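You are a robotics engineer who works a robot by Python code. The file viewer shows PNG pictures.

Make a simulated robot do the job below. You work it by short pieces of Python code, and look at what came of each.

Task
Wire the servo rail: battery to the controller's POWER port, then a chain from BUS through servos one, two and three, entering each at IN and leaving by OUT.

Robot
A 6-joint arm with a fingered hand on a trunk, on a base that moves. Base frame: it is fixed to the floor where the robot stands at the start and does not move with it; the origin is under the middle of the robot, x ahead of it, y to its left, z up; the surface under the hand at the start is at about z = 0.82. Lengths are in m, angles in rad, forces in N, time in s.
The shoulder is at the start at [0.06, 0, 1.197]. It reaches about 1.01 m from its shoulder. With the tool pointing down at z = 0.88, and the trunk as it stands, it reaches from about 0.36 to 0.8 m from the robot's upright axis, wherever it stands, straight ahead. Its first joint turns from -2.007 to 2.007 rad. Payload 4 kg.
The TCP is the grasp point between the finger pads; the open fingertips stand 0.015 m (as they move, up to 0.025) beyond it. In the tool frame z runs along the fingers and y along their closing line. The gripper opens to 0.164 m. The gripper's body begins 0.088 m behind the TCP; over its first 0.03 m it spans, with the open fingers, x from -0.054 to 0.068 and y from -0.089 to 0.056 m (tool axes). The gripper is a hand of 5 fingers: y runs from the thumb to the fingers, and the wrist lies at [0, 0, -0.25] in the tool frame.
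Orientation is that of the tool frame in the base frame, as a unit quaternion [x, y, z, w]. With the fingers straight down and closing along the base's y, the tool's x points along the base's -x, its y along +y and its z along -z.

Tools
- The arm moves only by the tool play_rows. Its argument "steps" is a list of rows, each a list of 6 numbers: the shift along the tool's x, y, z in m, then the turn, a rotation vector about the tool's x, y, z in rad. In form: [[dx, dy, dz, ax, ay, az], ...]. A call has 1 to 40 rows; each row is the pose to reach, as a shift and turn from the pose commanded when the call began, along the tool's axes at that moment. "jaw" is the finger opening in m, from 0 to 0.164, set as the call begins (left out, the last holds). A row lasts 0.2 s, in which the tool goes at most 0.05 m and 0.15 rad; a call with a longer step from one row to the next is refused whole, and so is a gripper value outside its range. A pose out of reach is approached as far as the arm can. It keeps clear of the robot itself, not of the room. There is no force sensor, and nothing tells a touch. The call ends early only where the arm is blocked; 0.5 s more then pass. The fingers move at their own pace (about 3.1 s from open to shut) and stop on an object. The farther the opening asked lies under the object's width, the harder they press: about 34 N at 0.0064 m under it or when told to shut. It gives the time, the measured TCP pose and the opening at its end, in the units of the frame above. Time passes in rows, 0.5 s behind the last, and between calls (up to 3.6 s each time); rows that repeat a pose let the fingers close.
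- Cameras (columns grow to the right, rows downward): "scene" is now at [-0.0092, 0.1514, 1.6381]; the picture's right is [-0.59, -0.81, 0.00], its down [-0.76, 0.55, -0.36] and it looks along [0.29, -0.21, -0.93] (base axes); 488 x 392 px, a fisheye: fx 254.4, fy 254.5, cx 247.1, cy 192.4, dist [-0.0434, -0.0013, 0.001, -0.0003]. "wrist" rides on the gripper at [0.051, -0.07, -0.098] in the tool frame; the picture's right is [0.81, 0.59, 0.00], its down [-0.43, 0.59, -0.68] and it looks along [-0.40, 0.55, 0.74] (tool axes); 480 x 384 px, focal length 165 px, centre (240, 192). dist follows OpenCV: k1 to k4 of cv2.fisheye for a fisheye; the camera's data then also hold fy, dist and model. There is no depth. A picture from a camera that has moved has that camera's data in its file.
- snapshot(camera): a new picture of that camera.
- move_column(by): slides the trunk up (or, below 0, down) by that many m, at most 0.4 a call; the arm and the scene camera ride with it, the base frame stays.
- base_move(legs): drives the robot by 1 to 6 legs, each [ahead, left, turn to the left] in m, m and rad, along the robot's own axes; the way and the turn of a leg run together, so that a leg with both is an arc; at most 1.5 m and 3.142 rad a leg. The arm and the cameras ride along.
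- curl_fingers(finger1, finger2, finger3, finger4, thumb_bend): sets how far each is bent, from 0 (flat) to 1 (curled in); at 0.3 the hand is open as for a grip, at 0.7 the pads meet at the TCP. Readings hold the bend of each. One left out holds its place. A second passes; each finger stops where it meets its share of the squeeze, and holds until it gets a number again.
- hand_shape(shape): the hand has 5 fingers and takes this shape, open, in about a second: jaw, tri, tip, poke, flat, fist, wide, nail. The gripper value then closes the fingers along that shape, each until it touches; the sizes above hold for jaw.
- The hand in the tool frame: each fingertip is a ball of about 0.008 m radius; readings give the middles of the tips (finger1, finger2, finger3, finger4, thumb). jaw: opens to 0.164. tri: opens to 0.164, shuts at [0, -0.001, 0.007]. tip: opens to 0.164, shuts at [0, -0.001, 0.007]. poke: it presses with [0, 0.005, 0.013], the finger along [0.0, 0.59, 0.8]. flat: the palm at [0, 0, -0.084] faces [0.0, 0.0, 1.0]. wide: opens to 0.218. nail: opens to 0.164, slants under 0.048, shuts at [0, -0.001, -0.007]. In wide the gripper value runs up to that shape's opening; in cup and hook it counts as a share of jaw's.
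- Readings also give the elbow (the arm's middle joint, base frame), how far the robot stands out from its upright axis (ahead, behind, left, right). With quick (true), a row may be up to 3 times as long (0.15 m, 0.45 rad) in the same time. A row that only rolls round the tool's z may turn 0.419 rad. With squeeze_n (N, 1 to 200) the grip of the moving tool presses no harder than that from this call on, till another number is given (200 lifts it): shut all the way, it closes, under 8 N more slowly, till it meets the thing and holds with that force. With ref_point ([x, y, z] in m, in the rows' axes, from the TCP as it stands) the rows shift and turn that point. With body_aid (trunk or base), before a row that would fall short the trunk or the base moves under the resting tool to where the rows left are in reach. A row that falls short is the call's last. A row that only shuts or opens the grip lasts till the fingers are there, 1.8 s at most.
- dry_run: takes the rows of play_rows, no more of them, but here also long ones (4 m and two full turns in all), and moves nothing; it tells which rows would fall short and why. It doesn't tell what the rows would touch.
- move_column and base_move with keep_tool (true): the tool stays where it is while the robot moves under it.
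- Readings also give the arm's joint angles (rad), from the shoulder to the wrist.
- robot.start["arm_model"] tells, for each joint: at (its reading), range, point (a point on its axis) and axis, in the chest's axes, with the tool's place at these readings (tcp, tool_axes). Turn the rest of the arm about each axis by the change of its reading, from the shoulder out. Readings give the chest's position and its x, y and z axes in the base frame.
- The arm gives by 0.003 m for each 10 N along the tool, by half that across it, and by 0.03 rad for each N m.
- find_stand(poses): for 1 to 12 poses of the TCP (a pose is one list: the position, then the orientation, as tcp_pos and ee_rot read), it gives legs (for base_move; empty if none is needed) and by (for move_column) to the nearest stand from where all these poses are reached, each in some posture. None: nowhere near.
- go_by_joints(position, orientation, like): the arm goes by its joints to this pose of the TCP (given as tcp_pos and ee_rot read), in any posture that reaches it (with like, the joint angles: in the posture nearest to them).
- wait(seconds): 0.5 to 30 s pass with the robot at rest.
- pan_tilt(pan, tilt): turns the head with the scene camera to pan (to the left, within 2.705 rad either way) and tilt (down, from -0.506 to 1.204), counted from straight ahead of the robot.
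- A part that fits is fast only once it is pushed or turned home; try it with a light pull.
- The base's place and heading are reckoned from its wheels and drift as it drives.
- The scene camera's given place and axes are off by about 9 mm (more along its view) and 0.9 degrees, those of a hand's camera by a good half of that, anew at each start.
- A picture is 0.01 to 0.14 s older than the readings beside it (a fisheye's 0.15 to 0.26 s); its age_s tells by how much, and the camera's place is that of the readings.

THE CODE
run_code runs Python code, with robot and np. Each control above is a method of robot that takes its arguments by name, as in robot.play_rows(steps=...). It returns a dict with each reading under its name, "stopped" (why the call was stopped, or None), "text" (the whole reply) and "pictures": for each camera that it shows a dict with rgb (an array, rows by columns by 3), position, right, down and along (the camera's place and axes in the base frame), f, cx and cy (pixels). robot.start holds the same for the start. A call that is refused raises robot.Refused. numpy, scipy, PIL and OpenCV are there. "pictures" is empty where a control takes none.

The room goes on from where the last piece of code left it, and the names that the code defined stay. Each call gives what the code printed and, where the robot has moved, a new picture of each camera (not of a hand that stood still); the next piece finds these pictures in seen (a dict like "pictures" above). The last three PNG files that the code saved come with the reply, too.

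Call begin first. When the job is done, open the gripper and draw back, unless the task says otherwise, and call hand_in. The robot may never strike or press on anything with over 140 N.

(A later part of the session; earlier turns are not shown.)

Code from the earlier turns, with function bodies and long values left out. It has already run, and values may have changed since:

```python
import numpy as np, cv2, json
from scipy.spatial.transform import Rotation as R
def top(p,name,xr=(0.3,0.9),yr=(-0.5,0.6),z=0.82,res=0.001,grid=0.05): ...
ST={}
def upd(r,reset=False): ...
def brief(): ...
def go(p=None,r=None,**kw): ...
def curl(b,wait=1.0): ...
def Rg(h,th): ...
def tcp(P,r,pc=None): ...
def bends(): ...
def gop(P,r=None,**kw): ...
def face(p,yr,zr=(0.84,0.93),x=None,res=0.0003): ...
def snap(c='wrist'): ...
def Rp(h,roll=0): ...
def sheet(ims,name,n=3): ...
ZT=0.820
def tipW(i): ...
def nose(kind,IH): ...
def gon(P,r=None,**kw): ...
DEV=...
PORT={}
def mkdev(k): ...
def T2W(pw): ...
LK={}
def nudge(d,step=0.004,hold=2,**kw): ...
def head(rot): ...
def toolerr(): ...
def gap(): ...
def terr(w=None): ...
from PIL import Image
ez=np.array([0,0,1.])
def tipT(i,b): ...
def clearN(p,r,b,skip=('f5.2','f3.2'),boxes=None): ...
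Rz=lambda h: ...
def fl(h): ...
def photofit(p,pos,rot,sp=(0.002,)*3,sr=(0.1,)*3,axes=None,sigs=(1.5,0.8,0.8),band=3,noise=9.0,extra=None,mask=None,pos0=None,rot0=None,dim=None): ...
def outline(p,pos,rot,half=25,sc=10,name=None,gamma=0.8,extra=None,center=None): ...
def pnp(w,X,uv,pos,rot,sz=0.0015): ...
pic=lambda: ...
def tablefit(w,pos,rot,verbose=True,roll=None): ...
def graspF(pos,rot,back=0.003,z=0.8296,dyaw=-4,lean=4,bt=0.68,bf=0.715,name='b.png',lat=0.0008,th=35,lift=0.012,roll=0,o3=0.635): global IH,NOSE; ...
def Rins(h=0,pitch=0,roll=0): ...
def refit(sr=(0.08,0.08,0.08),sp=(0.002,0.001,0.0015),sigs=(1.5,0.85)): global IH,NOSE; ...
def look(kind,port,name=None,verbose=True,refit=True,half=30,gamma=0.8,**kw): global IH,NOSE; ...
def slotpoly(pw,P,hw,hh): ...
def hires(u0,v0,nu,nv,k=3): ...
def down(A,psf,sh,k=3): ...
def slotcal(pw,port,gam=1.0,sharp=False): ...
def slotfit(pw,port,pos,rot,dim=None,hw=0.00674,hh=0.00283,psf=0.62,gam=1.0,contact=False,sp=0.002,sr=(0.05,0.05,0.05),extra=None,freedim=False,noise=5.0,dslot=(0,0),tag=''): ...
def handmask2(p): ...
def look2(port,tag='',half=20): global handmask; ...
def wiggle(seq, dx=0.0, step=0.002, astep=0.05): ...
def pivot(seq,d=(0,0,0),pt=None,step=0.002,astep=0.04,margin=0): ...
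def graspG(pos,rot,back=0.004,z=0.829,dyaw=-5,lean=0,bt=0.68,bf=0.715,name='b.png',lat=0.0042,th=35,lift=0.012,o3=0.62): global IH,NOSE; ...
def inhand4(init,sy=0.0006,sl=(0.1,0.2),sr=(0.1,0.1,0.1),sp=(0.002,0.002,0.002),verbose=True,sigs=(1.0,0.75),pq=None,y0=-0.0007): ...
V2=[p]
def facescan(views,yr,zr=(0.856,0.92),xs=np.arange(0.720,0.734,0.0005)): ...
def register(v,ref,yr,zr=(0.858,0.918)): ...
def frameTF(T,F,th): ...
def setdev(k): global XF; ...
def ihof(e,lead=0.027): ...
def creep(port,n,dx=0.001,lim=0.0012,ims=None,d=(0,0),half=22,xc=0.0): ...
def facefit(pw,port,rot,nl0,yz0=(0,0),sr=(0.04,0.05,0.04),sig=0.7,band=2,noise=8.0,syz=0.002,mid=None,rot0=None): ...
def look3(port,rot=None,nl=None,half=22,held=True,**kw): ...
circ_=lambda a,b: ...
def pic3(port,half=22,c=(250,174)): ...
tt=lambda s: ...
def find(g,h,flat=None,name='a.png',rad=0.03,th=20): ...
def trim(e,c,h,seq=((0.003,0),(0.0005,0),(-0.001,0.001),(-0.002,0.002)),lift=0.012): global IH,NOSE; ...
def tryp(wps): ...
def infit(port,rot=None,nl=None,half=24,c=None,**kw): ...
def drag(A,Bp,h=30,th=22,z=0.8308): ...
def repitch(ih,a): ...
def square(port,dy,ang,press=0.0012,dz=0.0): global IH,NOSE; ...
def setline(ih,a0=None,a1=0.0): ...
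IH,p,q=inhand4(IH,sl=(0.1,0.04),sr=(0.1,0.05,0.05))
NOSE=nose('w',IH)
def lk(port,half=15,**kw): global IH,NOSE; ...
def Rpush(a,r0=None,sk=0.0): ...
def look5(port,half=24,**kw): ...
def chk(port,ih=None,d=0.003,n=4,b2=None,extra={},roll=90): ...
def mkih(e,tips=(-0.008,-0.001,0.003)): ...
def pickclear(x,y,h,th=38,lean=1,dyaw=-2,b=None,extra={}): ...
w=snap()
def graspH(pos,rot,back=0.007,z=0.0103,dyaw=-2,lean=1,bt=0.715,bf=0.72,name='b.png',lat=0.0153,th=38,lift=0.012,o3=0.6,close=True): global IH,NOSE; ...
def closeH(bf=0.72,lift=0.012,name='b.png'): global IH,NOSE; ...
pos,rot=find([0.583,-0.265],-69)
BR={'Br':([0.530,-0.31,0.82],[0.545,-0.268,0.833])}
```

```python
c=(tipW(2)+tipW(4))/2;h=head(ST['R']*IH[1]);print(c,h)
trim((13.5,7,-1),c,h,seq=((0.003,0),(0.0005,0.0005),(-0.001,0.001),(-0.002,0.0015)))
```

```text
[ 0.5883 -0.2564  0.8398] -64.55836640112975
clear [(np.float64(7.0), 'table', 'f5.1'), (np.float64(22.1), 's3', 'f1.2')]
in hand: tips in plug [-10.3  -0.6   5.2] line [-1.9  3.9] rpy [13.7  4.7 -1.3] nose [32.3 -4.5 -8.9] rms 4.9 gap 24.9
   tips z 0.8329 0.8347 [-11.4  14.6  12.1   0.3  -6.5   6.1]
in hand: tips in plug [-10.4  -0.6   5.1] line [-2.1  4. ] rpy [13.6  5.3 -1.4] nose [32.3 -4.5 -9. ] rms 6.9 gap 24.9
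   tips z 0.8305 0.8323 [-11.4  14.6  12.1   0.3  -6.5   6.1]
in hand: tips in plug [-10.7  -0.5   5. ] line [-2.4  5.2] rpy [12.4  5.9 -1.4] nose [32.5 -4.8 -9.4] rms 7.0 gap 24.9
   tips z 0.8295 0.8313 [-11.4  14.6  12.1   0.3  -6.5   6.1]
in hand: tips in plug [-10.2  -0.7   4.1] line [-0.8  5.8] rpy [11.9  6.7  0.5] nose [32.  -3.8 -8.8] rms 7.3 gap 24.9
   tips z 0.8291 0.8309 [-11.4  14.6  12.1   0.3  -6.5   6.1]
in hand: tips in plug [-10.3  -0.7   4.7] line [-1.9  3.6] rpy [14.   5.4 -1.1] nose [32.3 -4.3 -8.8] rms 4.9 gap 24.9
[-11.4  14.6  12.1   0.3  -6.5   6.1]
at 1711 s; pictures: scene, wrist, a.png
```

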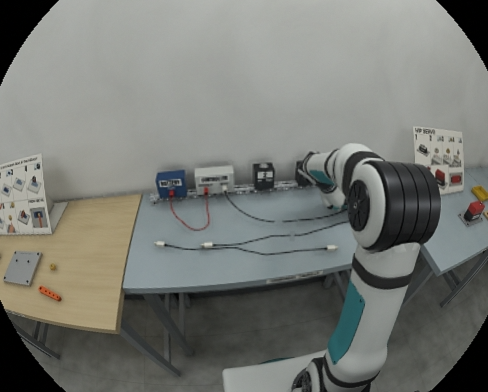

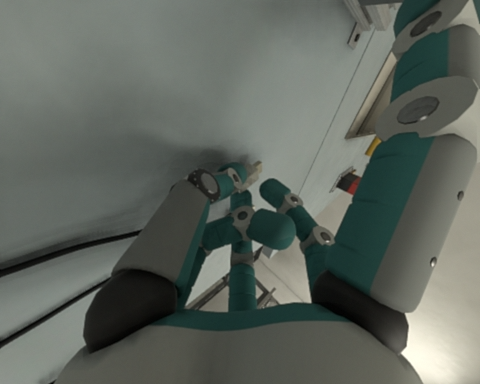

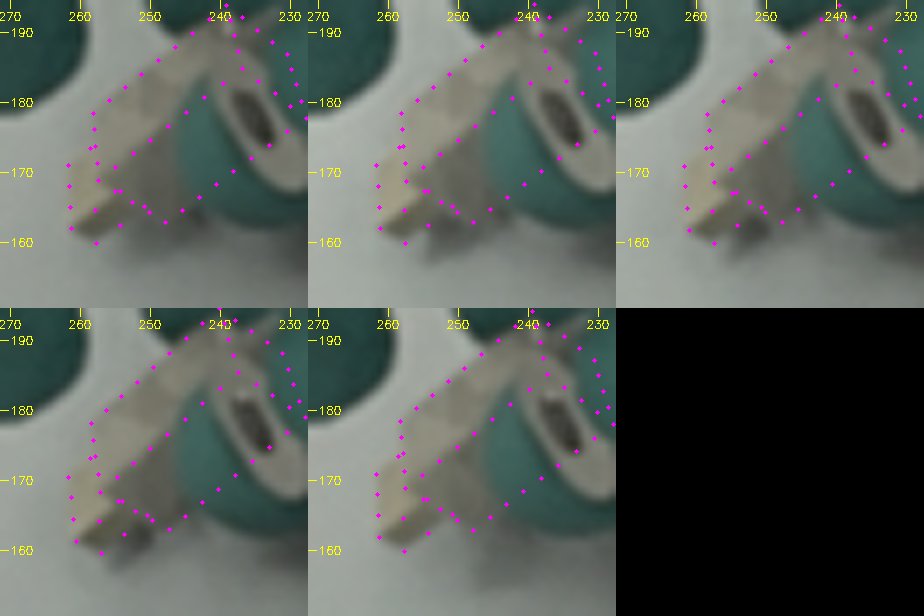

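```python
setdev('s1')
nudge([0,0,0.03],step=0.008,hold=0)
r=Rins(0,0,0);P=np.array([0.7252,-0.137,0.869])
print(r.apply([0,0,1]),chk('1IN',roll=0,b2=0.1))
gon([0.635,-0.20,0.885],Rins(-25,0,0),step=0.012,astep=0.08,quiet=True)
curl([None,0.1,None,None,None],0)
gon(P+[-0.045,0,0.0],r,step=0.012,astep=0.08,hold=3)
IH,p,q=inhand4(IH);NOSE=nose('w',IH);V1=p
Image.fromarray(face(p,(-0.21,-0.10),(0.84,0.935),res=0.0002)).save('a.png')
```

```text
[ 0.6485 -0.1741 -0.7411] [(19.0, 's2', 'f1.2'), (19.2, 's1', 'f2.2'), (34.2, 'wall', 'f2.2'), (52.5, 'table', 'f5.1')]
t 1717.7 p [ 0.6437 -0.1314  0.8795] err [-0.0024 -0.0014 -0.0021] rerr [-0.0056 -0.0037 -0.0003] w 0.0991 stop None J [0.208, 0.059, 0.0, 2.04, -0.126, 0.305, 1.042]
in hand: tips in plug [-10.7  -0.7   4.3] line [ 1.4 -1.4] rpy [25.1  3.8  1.6] nose [31.7 -2.2 -7.4] rms 4.8 gap 24.0
at 1718 s; pictures: scene, wrist, a.png
```

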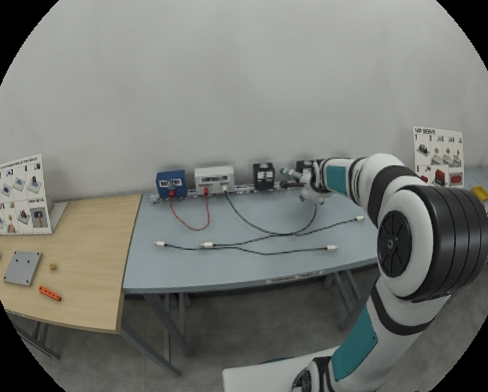

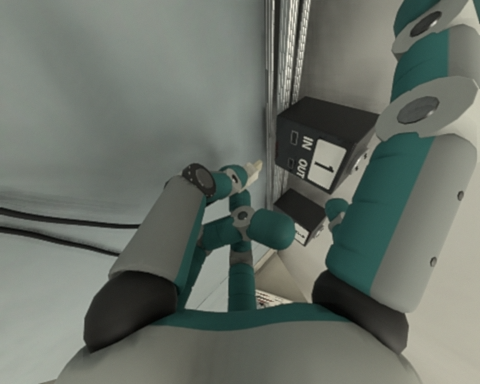

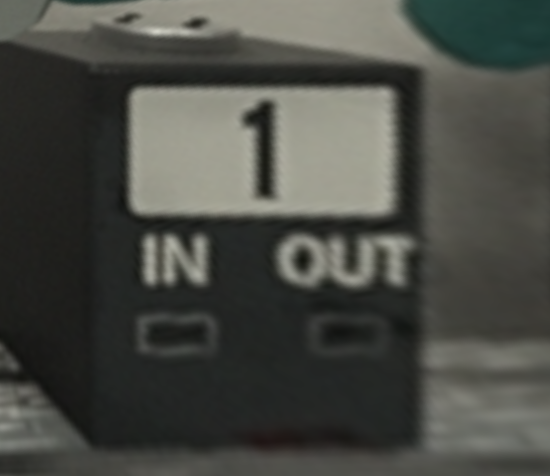

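```python
print(DEV['s1']['ports'])
DEV['s1']['ref']=V1;im=mkdev('s1')
IH,p,q=inhand4(IH);NOSE=nose('w',IH);im2=outline(q,*IH,22,7)
r=Rins(0,0,0);P=PORT['1IN']
print(tryp([(tcp(P+[-0.02,0,0],r,NOSE),r),(tcp(P+[0.009,0,0],r,NOSE),r)]),chk('1IN',roll=0,b2=0.1))
gon(P+[-0.02,0,0],r,step=0.008,astep=0.05,hold=3)
V2=snap();facescan([V1,V2],(-0.183,-0.122),(0.86,0.92))
look('w','1IN',half=25)
Image.fromarray(im).save('b.png');sheet([LK['im']],'a.png',1)
```

```text
{'1IN': (-0.136, 0.869, 'slot', 1), '1OUT': (-0.17, 0.869, 'slot', 1)}
1IN [ 0.7252 -0.1354  0.8682] 0.87
1OUT [ 0.7252 -0.1695  0.8681] 0.78
in hand: tips in plug [-10.5  -0.8   4.2] line [ 2.  -1.5] rpy [25.2  3.4  2.1] nose [31.5 -1.8 -7. ] rms 4.9 gap 24.0
every row is in reach [(10.0, 's2', 'f1.1'), (24.3, 's1', 'f2.2'), (29.3, 'wall', 'f1.2'), (45.8, 'table', 'f5.1')]
Traceback (most recent call last):
  File "code290", line 6, in <module>
    gon(P+[-0.02,0,0],r,step=0.008,astep=0.05,hold=3)
    ~~~^^^^^^^^^^^^^^^^^^^^^^^^^^^^^^^^^^^^^^^^^^^^^^
  File "code33", line 5, in gon
    return go(tcp(P,r,NOSE),r,**kw)
  File "code4", line 48, in go
    return path([(ST['cp'] if p is None else p,ST['cR'] if r is None else r)],**kw)
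  File "code23", line 5, in path
    if c[0]<margin: raise RuntimeError('clearance %s'%(c,))
                    ^^^^^^^^^^^^^^^^^^^^^^^^^^^^^^^^^^^^^^^
RuntimeError: clearance (np.float64(2.5), 's1', 'f2.2')
at 1718 s; pictures: scene, wrist
```

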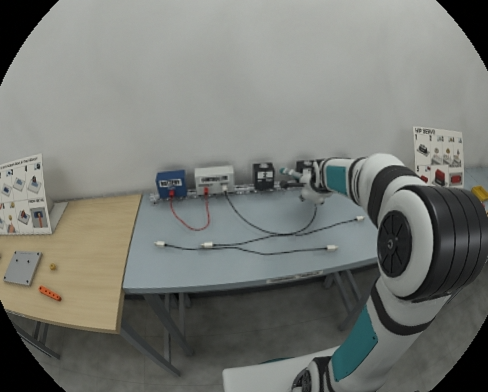

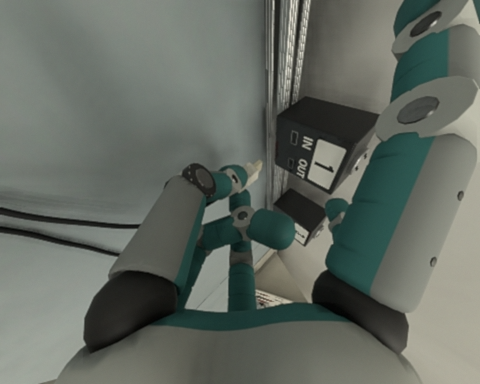

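```python
print(ST['r']['bend'],bends(),ST['r']['fingertips'][1],tipT(1,0.1))
upd(robot.wait(seconds=0.5));print(ST['r']['bend'],ST['r']['fingertips'])
```

```text
[0.09, 0.3, 0.62, 1.0, 0.69] [np.float64(0.025), np.float64(0.28500000000000003), np.float64(0.65), np.float64(1.0), np.float64(0.715)] [0.0531, 0.0726, 0.0051] [ 0.0635  0.0874 -0.0046]
[0.09, 0.3, 0.62, 1.0, 0.69] [[0.1089, -0.0371, -0.0086], [0.0531, 0.0726, 0.0051], [-0.0128, 0.0132, 0.0125], [0.0202, 0.0057, -0.0464], [-0.0003, -0.0059, 0.005]]
at 1718 s; pictures: scene, wrist
```

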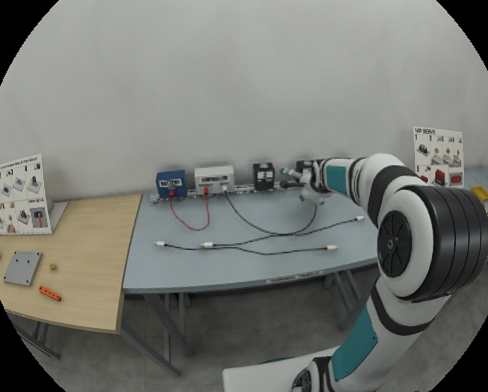

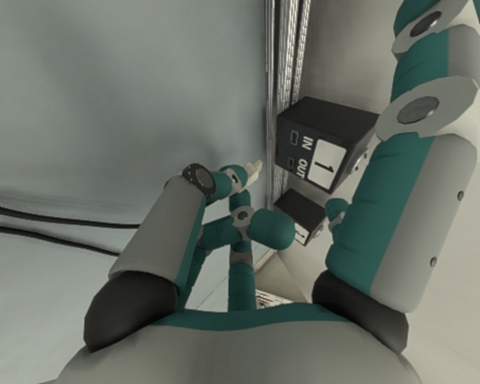

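```python
r_=curl([None,0.1,None,None,None],0.5);print(ST['r']['bend'],ST['r']['fingertips'],gap())
```

```text
[0.09, 0.11, 0.62, 1.0, 0.69] [[0.1089, -0.0371, -0.0086], [0.0665, 0.0922, -0.0074], [-0.0128, 0.0132, 0.0125], [0.0202, 0.0057, -0.0464], [-0.0003, -0.0059, 0.005]] 24.0
at 1720 s; pictures: scene, wrist
```

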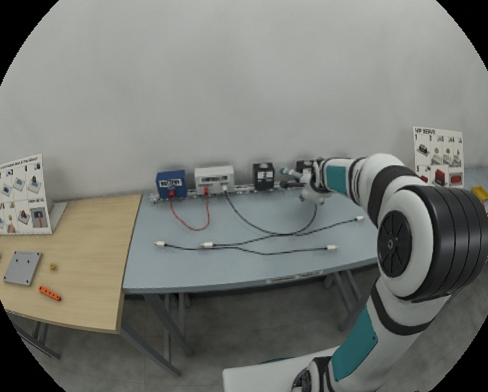

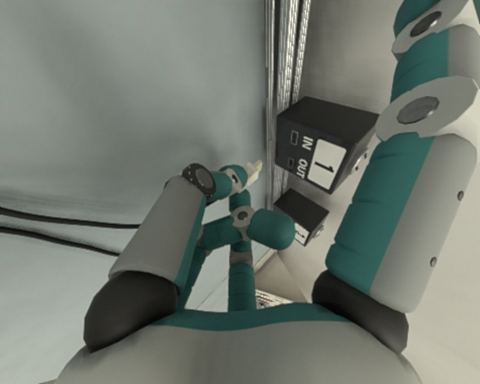

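```python
print(chk('1IN',roll=0,b2=0.1,d=0.009))
gon(P+[-0.02,0,0],r,step=0.008,astep=0.05,hold=3)
V2=snap();facescan([V1,V2],(-0.183,-0.122),(0.86,0.92))
look('w','1IN',half=25)
Image.fromarray(im).save('b.png');sheet([LK['im']],'a.png',1)
```

```text
[(10.0, 's2', 'f1.1'), (23.3, 'wall', 'f1.2'), (24.3, 's1', 'f2.2'), (45.5, 'rail', 'f5.1')]
t 1721.3 p [ 0.6717 -0.1283  0.8782] err [-0.0009 -0.0014 -0.0009] rerr [ 0.0016  0.0006 -0.0007] w 0.0991 stop None J [0.089, 0.143, 0.0, 1.97, -0.845, 0.408, 1.737]
[(np.float64(0.7235), np.float64(0.98))]
in hand: tips in plug [-10.4  -0.9   3.9] line [ 1.8 -2. ] rpy [25.7  4.3  2.2] nose [31.4 -1.8 -7.1] rms 9.3 gap 24.0
loc [0.99, 0.96, 0.99, 1.0, 1.0, 1.0, 0.99, 0.94, 0.69] shift [-0.2868  1.1283 -0.4902] res 1.3
  nose-port mm [-22.66  -0.21  -1.64] ray@face [-40.2 -20.9] rpy [ 0.6  0.7 -0.4] | tool vs cmd [-2.5 -0.2 -1.6] tips [-12.8  13.2  12.5  -0.3  -5.9   5. ]
at 1721 s; pictures: scene, wrist, b.png, a.png
```

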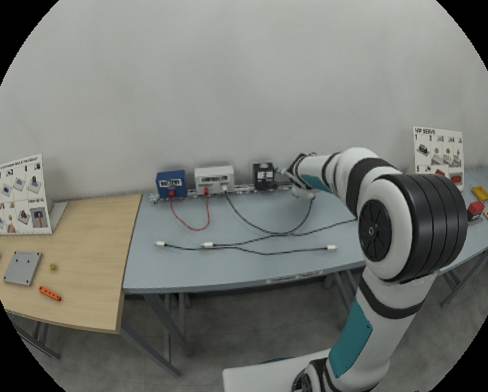

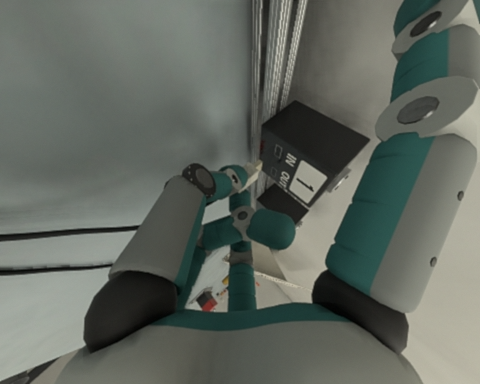

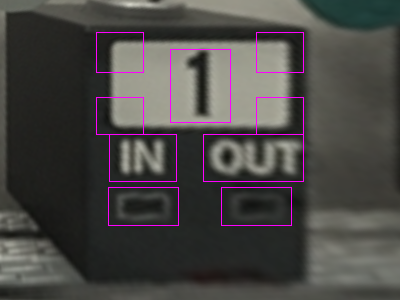

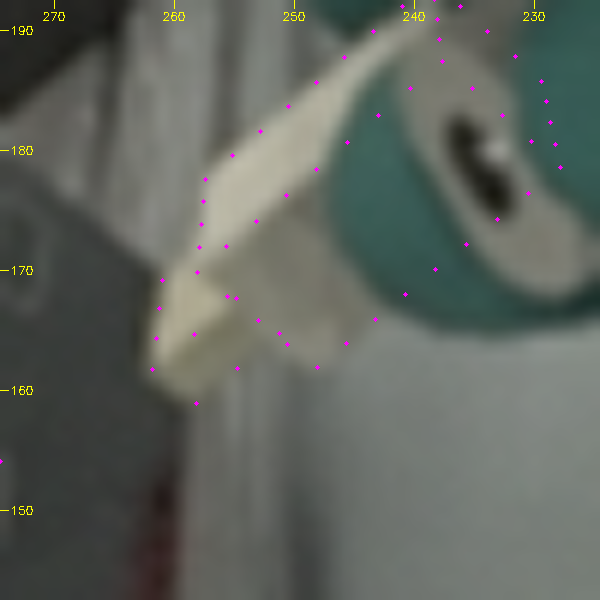

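```python
LK['c']=(258,163)
def alignk(port,tgt,n=3,tol=0.0004,**kw):
    for i in range(n):
        d=np.array(tgt)-LK['e']
        if abs(d[1:]).max()<tol and abs(d[0])<0.001: break
        nudge(d,step=0.006);lk(port,**kw)
    return LK['im']
lk('1IN')
ims=[alignk('1IN',[-0.006,0,0])]
for i in range(3):
    nudge([0.0012,0,0]);ims.append(lk('1IN'))
sheet(ims,'a.png',4)
```

```text
e -22.7 -0.2 -1.6 | ray -40.2 -20.9 | rpy 0.6 0.6 -0.4 | lag -2.5 -0.2 -1.6 | enc -0.9 -1.4 -0.9 | tips -10.4 -1.0 3.8 gap 24.0 cmdx 672.6
e -5.8 -1.1 0.4 | ray -11.2 -4.5 | rpy 0.2 0.1 0.1 | lag -2.3 -1.4 -1.4 | enc -0.8 -2.7 -0.7 | tips -10.3 -0.9 3.9 gap 24.0 cmdx 689.3
e -6.0 0.2 0.4 | ray -10.3 -4.6 | rpy 0.0 0.2 0.6 | lag -2.2 -1.3 -0.9 | enc -1.4 -1.7 -1.1 | tips -10.3 -0.8 3.9 gap 24.0 cmdx 689.1
e -6.2 -0.1 -0.5 | ray -10.9 -5.8 | rpy 0.2 -0.1 0.3 | lag -2.4 -1.3 -1.5 | enc -1.9 -1.7 -1.5 | tips -10.3 -0.8 4.0 gap 24.0 cmdx 689.1
e -5.4 0.9 -0.5 | ray -8.5 -5.1 | rpy 0.3 -0.0 0.7 | lag -2.8 -0.6 -1.6 | enc -0.8 -1.4 -0.6 | tips -10.3 -0.8 4.0 gap 24.0 cmdx 690.3
e -3.6 0.8 -0.8 | ray -5.5 -3.8 | rpy -0.0 0.1 0.2 | lag -2.3 -0.3 -1.7 | enc -1.9 -2.2 -1.5 | tips -10.4 -0.8 4.0 gap 24.0 cmdx 691.5
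e -2.8 0.5 -0.6 | ray -4.4 -2.9 | rpy 0.1 -0.3 0.7 | lag -2.6 -0.9 -1.6 | enc -1.6 -3.4 -1.5 | tips -10.3 -0.8 4.1 gap 24.0 cmdx 692.7
at 1726 s; pictures: scene, wrist, a.png
```

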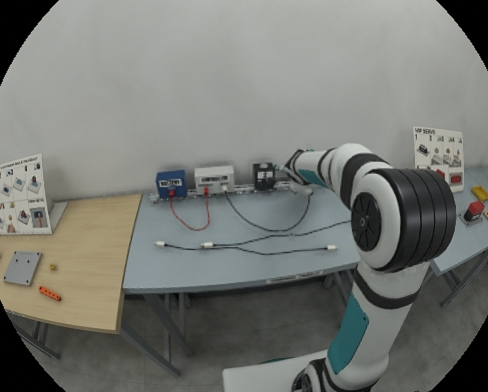

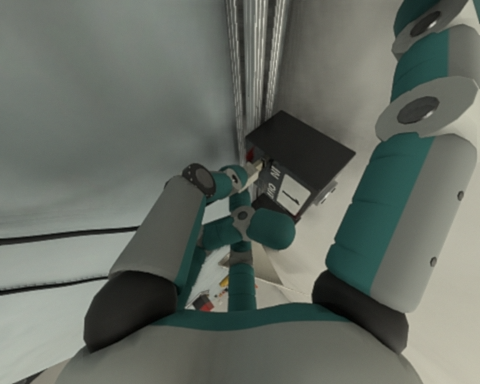

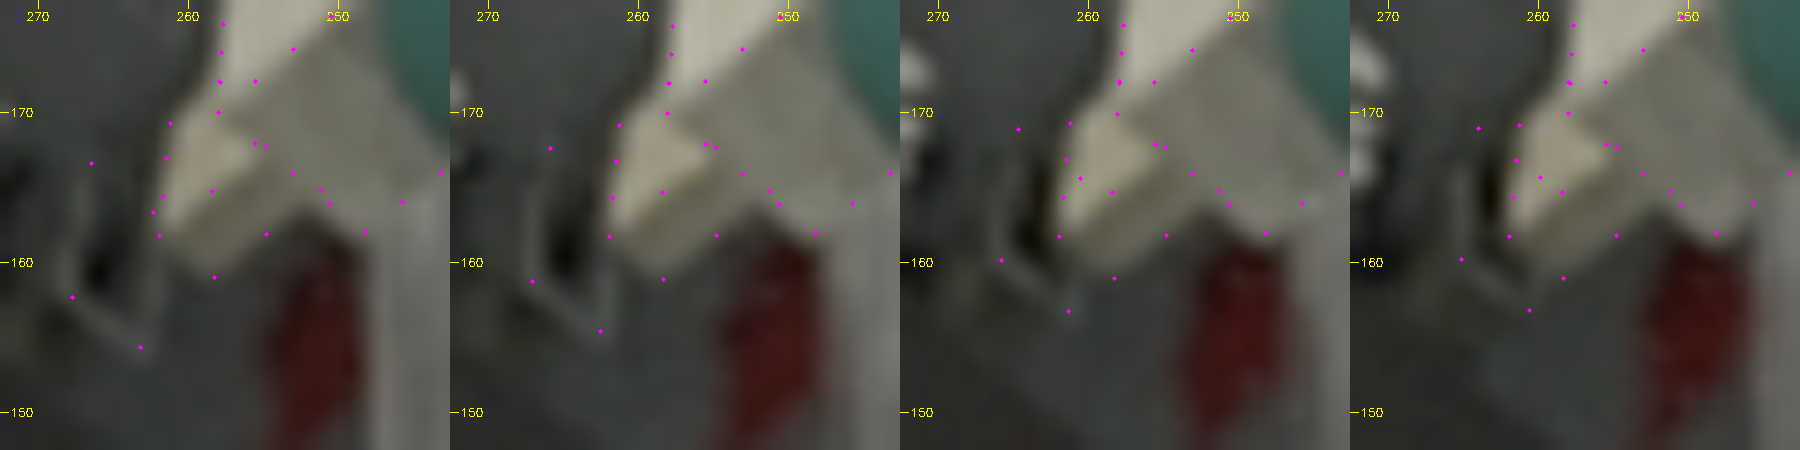

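```python
ims=[]
for i in range(4):
    e=LK['e'];c=-0.6*e[1:] if e[0]<-0.0012 else np.zeros(2)
    nudge([0.001,*np.clip(c,-0.0006,0.0006)]);ims.append(lk('1IN'))
    if LK['tp'][0]-ST['cp'][0]<-0.0035: break
sheet(ims,'a.png',4)
```

```text
e -1.6 0.3 -0.4 | ray -2.4 -1.7 | rpy 0.2 -0.1 0.1 | lag -2.5 -0.5 -1.7 | enc -0.3 -1.3 -1.5 | tips -10.4 -0.8 4.0 gap 24.0 cmdx 693.7
e -1.6 0.3 -0.6 | ray -2.6 -2.0 | rpy 0.5 0.5 0.2 | lag -3.0 -0.4 -1.7 | enc -2.1 -1.5 -1.6 | tips -9.8 -0.8 4.2 gap 24.0 cmdx 694.7
e -1.5 0.2 -0.6 | ray -2.6 -1.9 | rpy 0.6 1.7 0.2 | lag -3.0 -0.6 -1.4 | enc -2.2 -1.9 -1.6 | tips -9.2 -1.0 4.1 gap 24.0 cmdx 695.7
e -1.6 0.4 -0.6 | ray -2.5 -2.0 | rpy 0.5 2.7 0.4 | lag -3.9 -0.1 -1.0 | enc -3.1 -0.7 -1.4 | tips -9.3 -1.5 4.2 gap 25.6 cmdx 696.7
at 1729 s; pictures: scene, wrist, a.png
```

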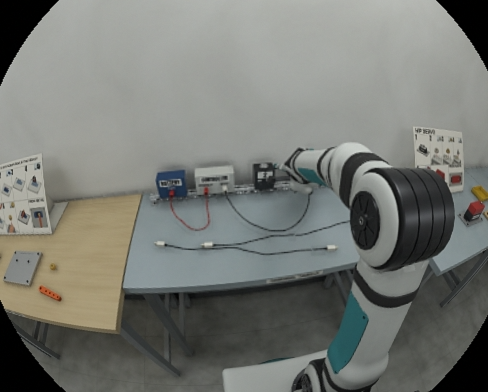

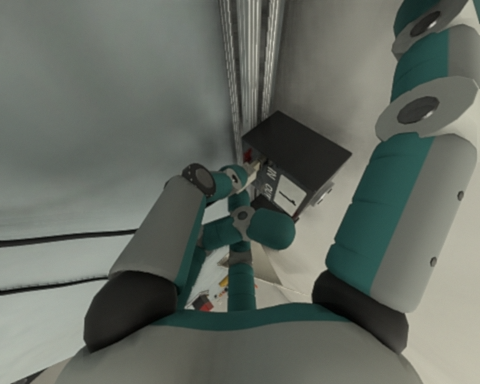

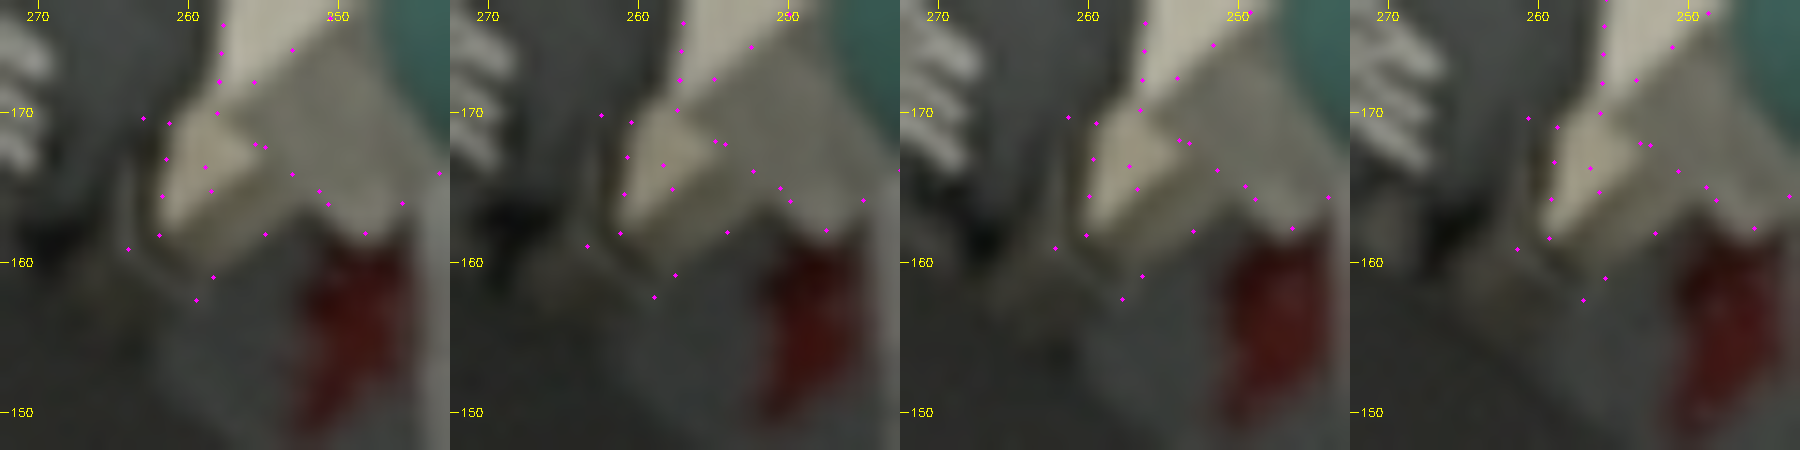

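```python
nudge([-0.006,0,0],step=0.003);lk('1IN')
def level(roll=0,yaw=0,pitch=0,d=(0,0,0)):
    rw=LK['tr']*IH[1];dr=R.from_euler('xyz',[roll,pitch,yaw],degrees=True)*rw.inv();N=ST['cp']+ST['cR'].apply(NOSE)
    gon(N+np.array(d),dr*ST['cR'],step=0.004,astep=0.05,hold=2,quiet=True,margin=0)
TG=np.array([-0.0016,0.0028,0.00115])
level(d=TG+[-0.002,0,0]-LK['e']);ims=[lk('1IN')]
def enter(port,TG,n=5,stop=0.0013,dx=0.001,ims=None,past=0.0028):
    l0=[LK['tp'][0]-ST['cp'][0]];x0=None
    for i in range(n):
        e=LK['e']-TG;free=e[0]<-0.0003;c=-0.7*e[1:] if free else np.zeros(2)
        if free: l0.append(LK['tp'][0]-ST['cp'][0])
        step=dx if (e[0]<-0.0018 or abs(e[1:]).max()<0.0005 or not free) else 0.0002
        nudge([step,*np.clip(c,-0.001,0.001)]);im=lk(port)
        if ims is not None: ims.append(im)
        if np.mean(l0)-(LK['tp'][0]-ST['cp'][0])>stop: print('lag stop');break
enter('1IN',TG,n=5,ims=ims)
sheet(ims,'a.png',3)
```

```text
e -5.3 -0.1 -0.4 | ray -9.5 -5.0 | rpy -0.1 0.6 1.8 | lag -2.4 -1.2 -1.9 | enc -0.4 -3.3 -1.7 | tips -9.5 -1.3 4.6 gap 25.2 cmdx 690.7
e -3.6 2.8 2.0 | ray -3.9 -1.1 | rpy -0.1 -0.5 0.7 | lag -2.5 -1.4 -1.3 | enc -0.3 -2.6 -0.4 | tips -9.6 -1.1 4.7 gap 25.2 cmdx 692.5
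e -2.7 3.6 1.1 | ray -1.5 -1.3 | rpy -0.0 -0.4 0.1 | lag -2.4 -0.8 -1.7 | enc -0.8 -1.5 -2.1 | tips -9.4 -1.6 4.5 gap 25.2 cmdx 693.5
e -3.1 3.5 1.2 | ray -2.3 -1.5 | rpy -0.2 -0.5 0.5 | lag -3.0 -0.4 -1.7 | enc -1.3 -1.2 -2.0 | tips -9.4 -1.6 4.5 gap 25.2 cmdx 693.7
e -2.3 2.5 1.3 | ray -1.7 -0.8 | rpy -0.2 -0.5 0.2 | lag -2.5 -0.5 -1.5 | enc -0.4 -1.2 -1.2 | tips -9.5 -1.3 4.7 gap 25.2 cmdx 693.9
e -2.1 3.4 1.7 | ray -0.4 -0.1 | rpy 0.2 -0.8 1.6 | lag -2.9 -1.0 -1.3 | enc -1.2 -2.2 -0.5 | tips -9.2 -1.7 4.5 gap 25.2 cmdx 694.9
e -1.8 2.8 1.5 | ray -0.5 -0.1 | rpy 0.0 -0.7 0.9 | lag -3.1 -0.5 -0.9 | enc -1.4 -1.6 -0.1 | tips -9.4 -1.5 4.7 gap 25.2 cmdx 695.1
at 1734 s; pictures: scene, wrist, a.png
```

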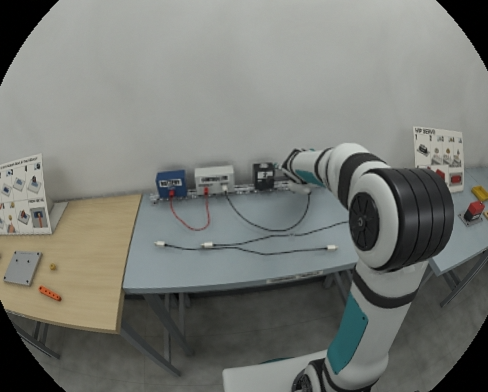

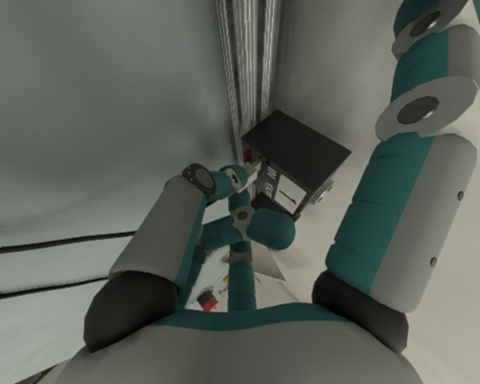

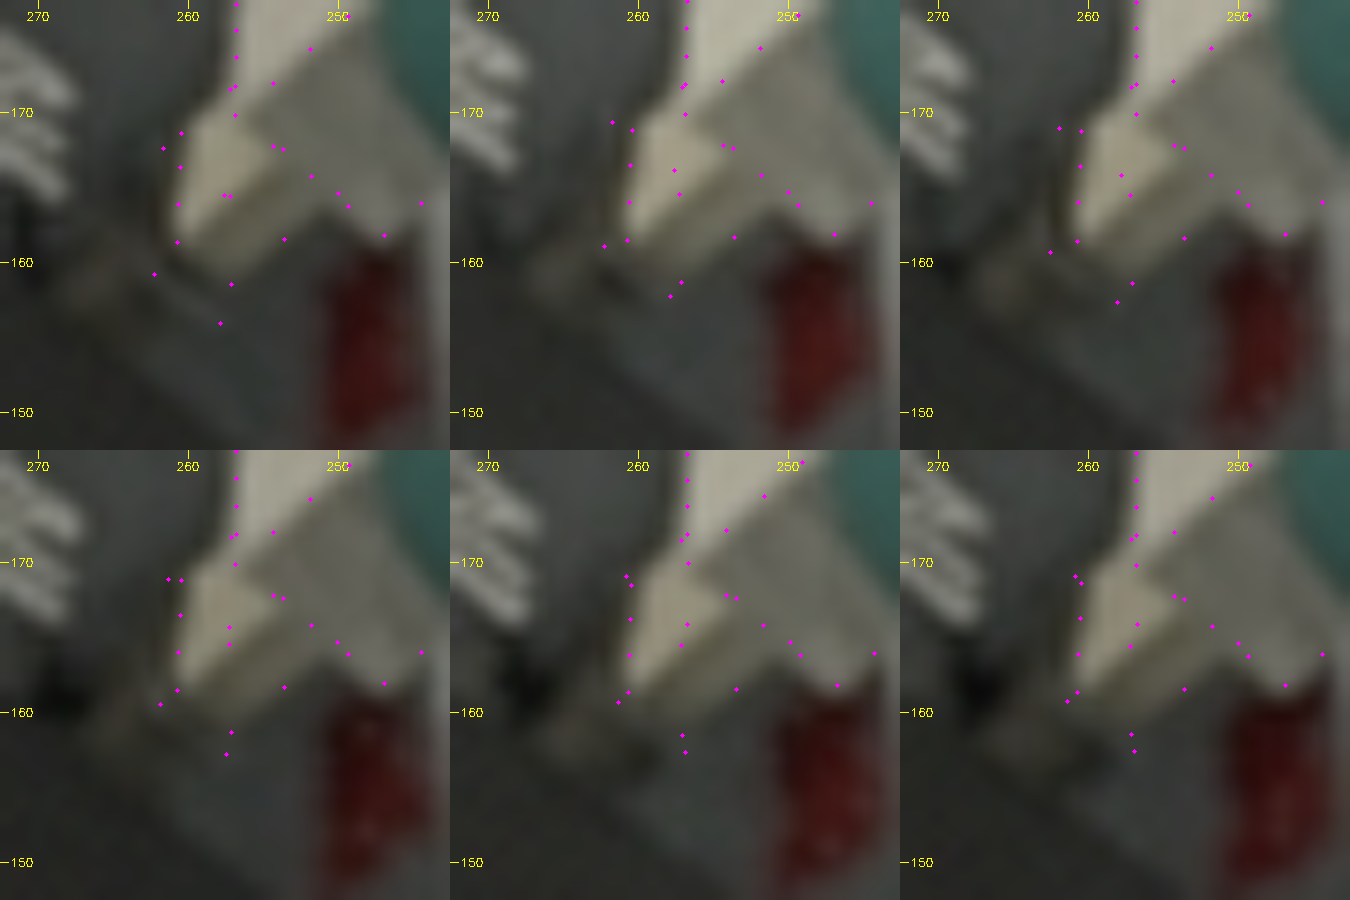

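```python
ims=[]
infit('1IN',LK['tr']*IH[1],0.0088,half=16,c=(256,166),syz=0.001);ims.append(LK['im'])
for i in range(3):
    nudge([0.001,0,-0.0002 if i==0 else 0]);infit('1IN',half=16,c=(256,166),syz=0.001);ims.append(LK['im'])
    if toolerr()[0]<-0.0042: break
sheet(ims,'a.png',2)
```

```text
visible 9.34 yz [-0.89 -0.22] rpy [-1.   1.6 -2.5] rms 9.1 | tool vs cmd [-3.1 -0.5 -0.9] tips [-32.7 -11.7   6.3] [-31.3  13.4   5.2]
visible 8.70 yz [0.2  0.41] rpy [-0.1 -0.4 -1.9] rms 10.0 | tool vs cmd [-2.7 -0.8 -1.4] tips [-31.3 -12.    5.6] [-29.9  13.1   4.5]
visible 8.64 yz [0.38 0.44] rpy [-0.7  0.6 -2.1] rms 9.0 | tool vs cmd [-3.4 -0.9 -1.1] tips [-31.1 -12.1   6. ] [-29.7  13.1   4.8]
visible 8.17 yz [0.09 0.39] rpy [-0.4  0.6 -2.1] rms 8.4 | tool vs cmd [-3.8 -0.9 -0.8] tips [-30.5 -12.1   6.2] [-29.1  13.1   5.1]
at 1736 s; pictures: scene, wrist, a.png
```

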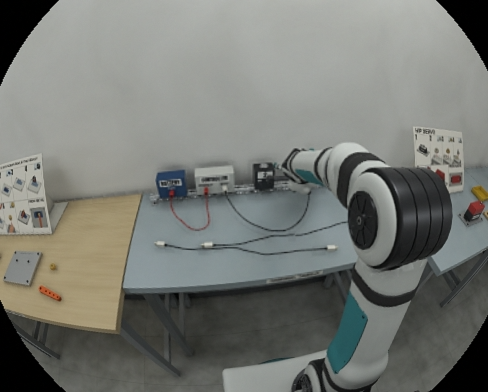

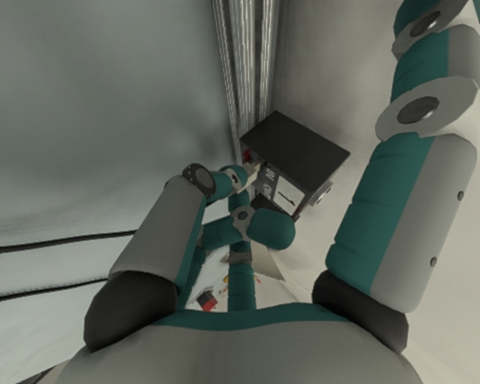

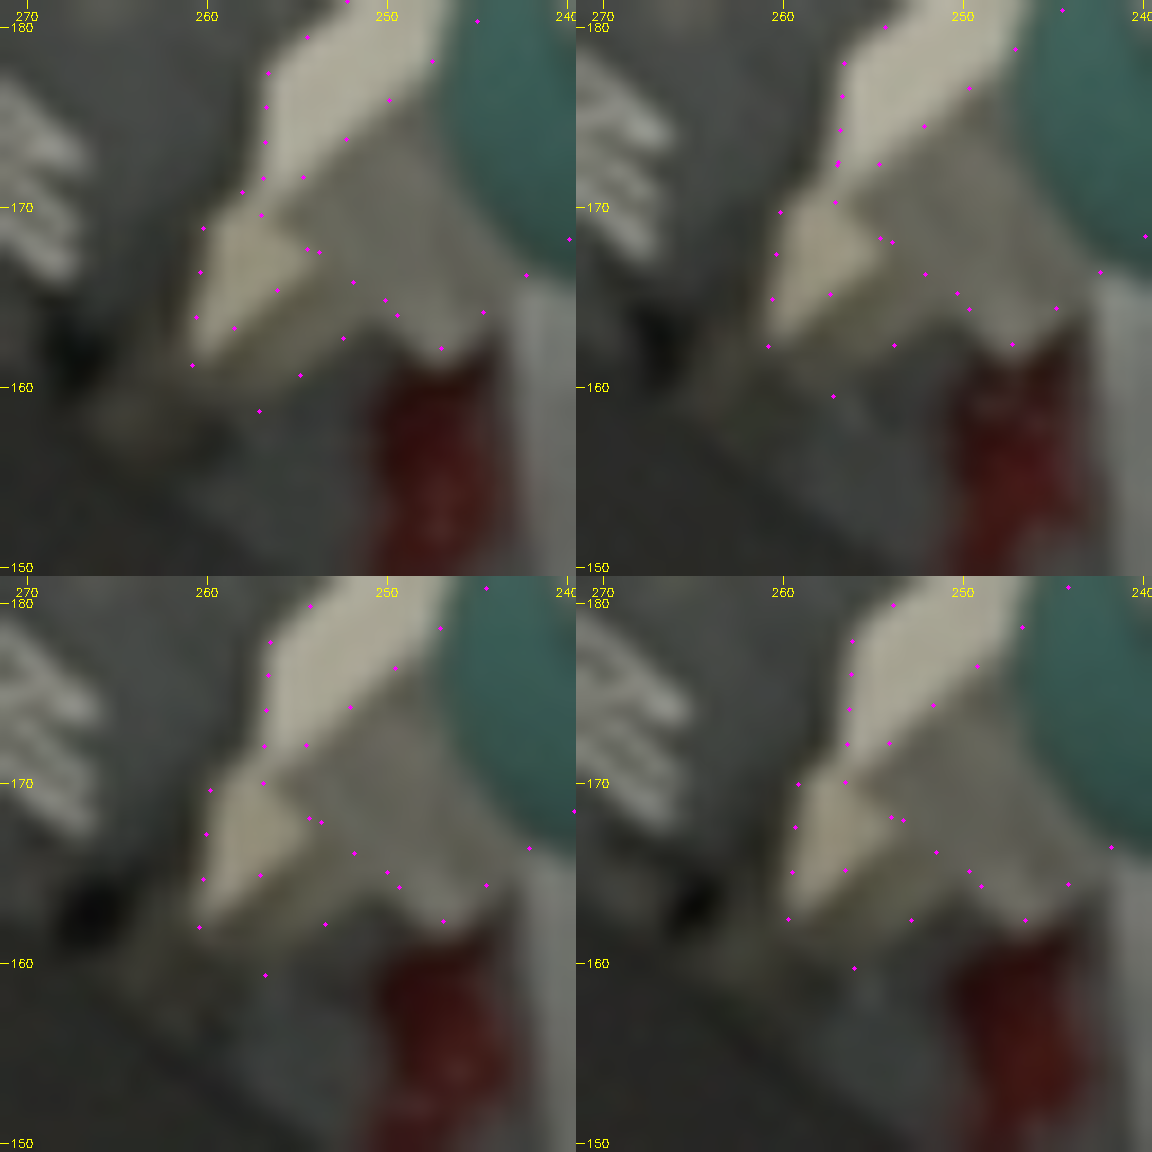

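```python
ims=[]
for i in range(2):
    nudge([0.001,0,0]);infit('1IN',half=22,c=(252,172),syz=0.001);ims.append(LK['im'])
    print('   tips in plug',(LK['rot'].inv().apply(LK['T'].mean(0)+PORT['1IN']-LK['pos'])*1000).round(1),gap())
    if toolerr()[0]<-0.005: break
sheet(ims,'a.png',2)
```

```text
visible 8.19 yz [0.16 0.35] rpy [-0.9  0.2 -3.4] rms 8.9 | tool vs cmd [-4.4 -0.6 -1.5] tips [-30.2 -12.    4.7] [-28.6  13.4   4.4]
   tips in plug [-9.2 -1.2  4.1] 25.4
visible 8.23 yz [0.01 0.27] rpy [-1.   0.2 -2.9] rms 8.9 | tool vs cmd [-5.2 -0.6 -1.2] tips [-30.  -12.    4.9] [-28.5  13.3   4.7]
   tips in plug [-9.  -0.9  4.4] 25.4
at 1738 s; pictures: scene, wrist, a.png
```

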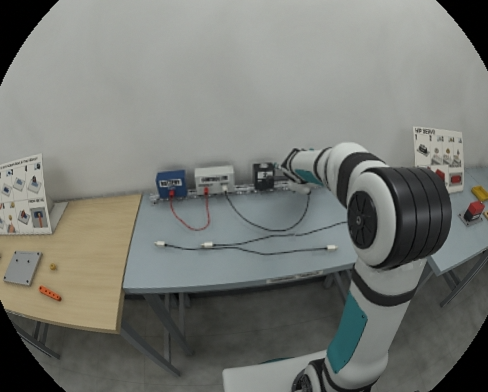

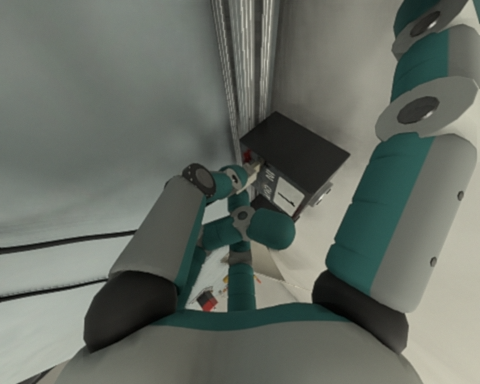

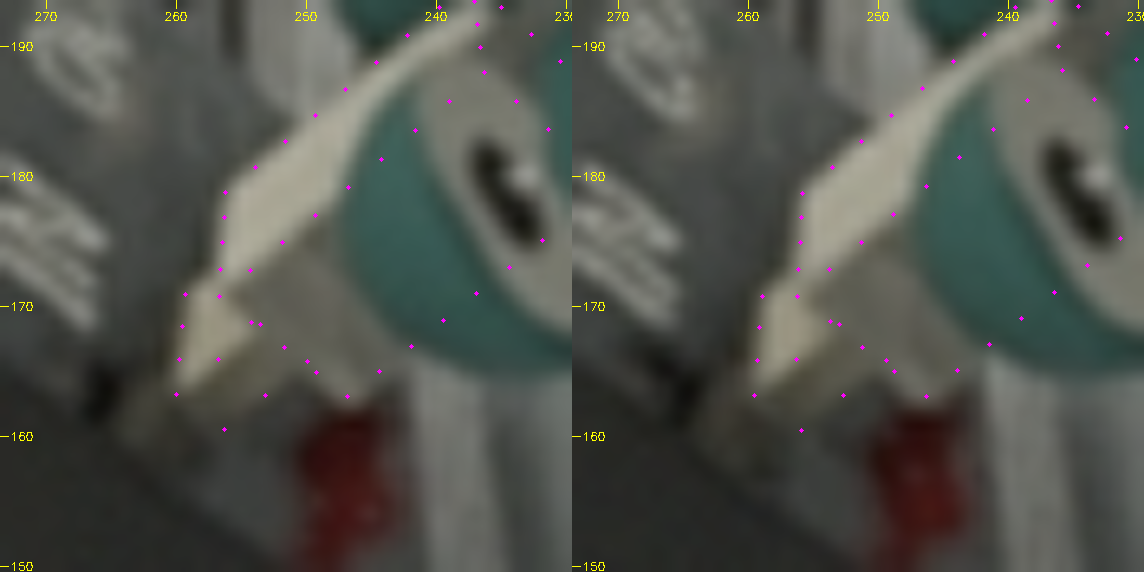

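```python
def inf(port,**kw):
    nl=infit(port,**{'half':18,'c':(254,168),'syz':0.001,**kw});return LK['im']
ims=[]
nudge([-0.0035,0,0]);ims.append(inf('1IN'))
nudge([-0.0005,-0.0005,-0.0009]);ims.append(inf('1IN'))
for i in range(3):
    nudge([0.0012,0,0]);ims.append(inf('1IN'))
sheet(ims,'a.png',3)
```

```text
visible 8.19 yz [0.36 0.42] rpy [-0.8 -0.1 -1.1] rms 9.4 | tool vs cmd [-2.5 -0.7 -1.2] tips [-30.9 -11.6   5.6] [-29.3  13.2   4.7]
visible 8.55 yz [0.54 0.46] rpy [-1.  -0.9 -2.5] rms 8.6 | tool vs cmd [-2.3 -0.5 -1.3] tips [-31.1 -11.9   4.7] [-29.5  12.9   3.7]
visible 8.56 yz [-0.01  0.28] rpy [-1.3 -0.3 -2.9] rms 9.5 | tool vs cmd [-3.3 -0.6 -1.1] tips [-30.9 -12.    4.9] [-29.3  12.8   3.9]
visible 8.31 yz [-0.16  0.27] rpy [-1.  -0.9 -2.4] rms 9.1 | tool vs cmd [-4.5 -0.6 -1.1] tips [-30.9 -12.    4.9] [-29.3  12.9   3.9]
visible 8.23 yz [0.3  0.35] rpy [-1.1 -1.2 -2.4] rms 8.5 | tool vs cmd [-4.7  0.3 -0.8] tips [-31.2 -11.1   4.6] [-29.1  14.1   5. ]
at 1741 s; pictures: scene, wrist, a.png
```

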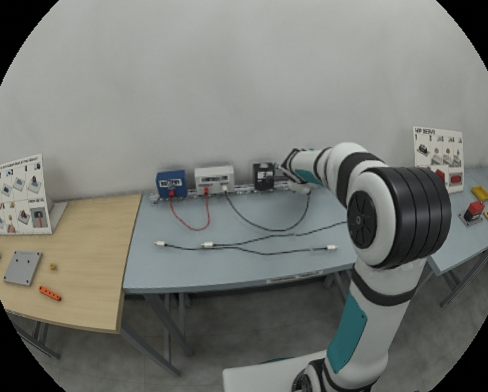

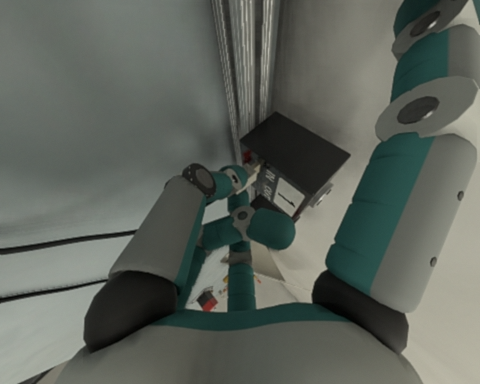

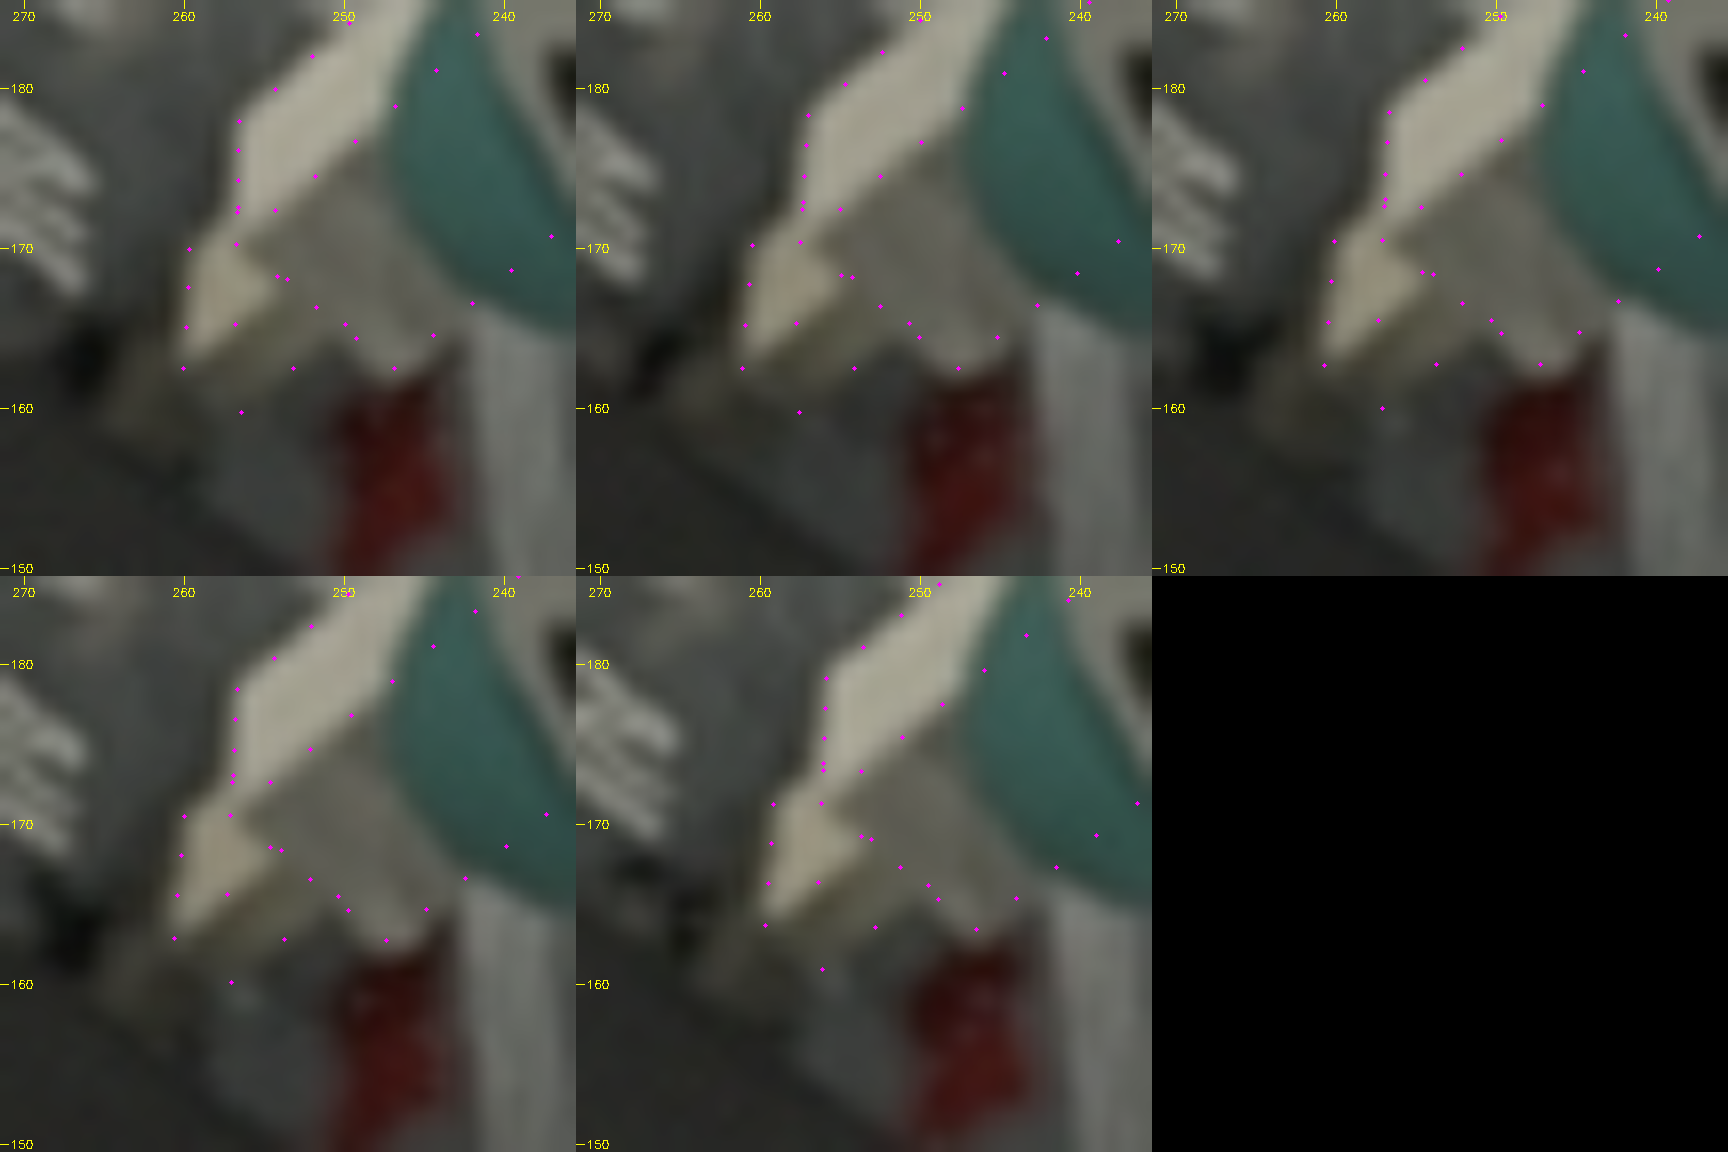

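```python
ims=[]
for seq in ([(0,0,3,0,0)],[(0,0,-6,0,0)],[(0,0,3,0,0),(0,0,3,0,4)],[(0,0,0,0,-1.5)]):
    wiggle(seq,dx=0.0);ims.append(inf('1IN'))
    print('   tips in plug',(LK['rot'].inv().apply(LK['T'].mean(0)+PORT['1IN']-LK['pos'])*1000).round(1),gap())
    if LK['nl']<0.0074: break
sheet(ims,'a.png',2)
```

```text
visible 8.05 yz [-0.05  0.1 ] rpy [-2.1 -0.7 -3.1] rms 8.6 | tool vs cmd [-4.4  0.7 -0.8] tips [-30.9 -10.8   3.7] [-27.9  14.7   4.4]
   tips in plug [-9.3  0.2  4.3] 25.7
visible 7.37 yz [0.24 0.22] rpy [-3.9 -2.8 -2.3] rms 7.6 | tool vs cmd [-3.5  0.6 -1.7] tips [-30.1 -10.5   4.4] [-27.4  14.5   3.9]
   tips in plug [-9.2  0.3  5.3] 25.1
at 1743 s; pictures: scene, wrist, a.png
```

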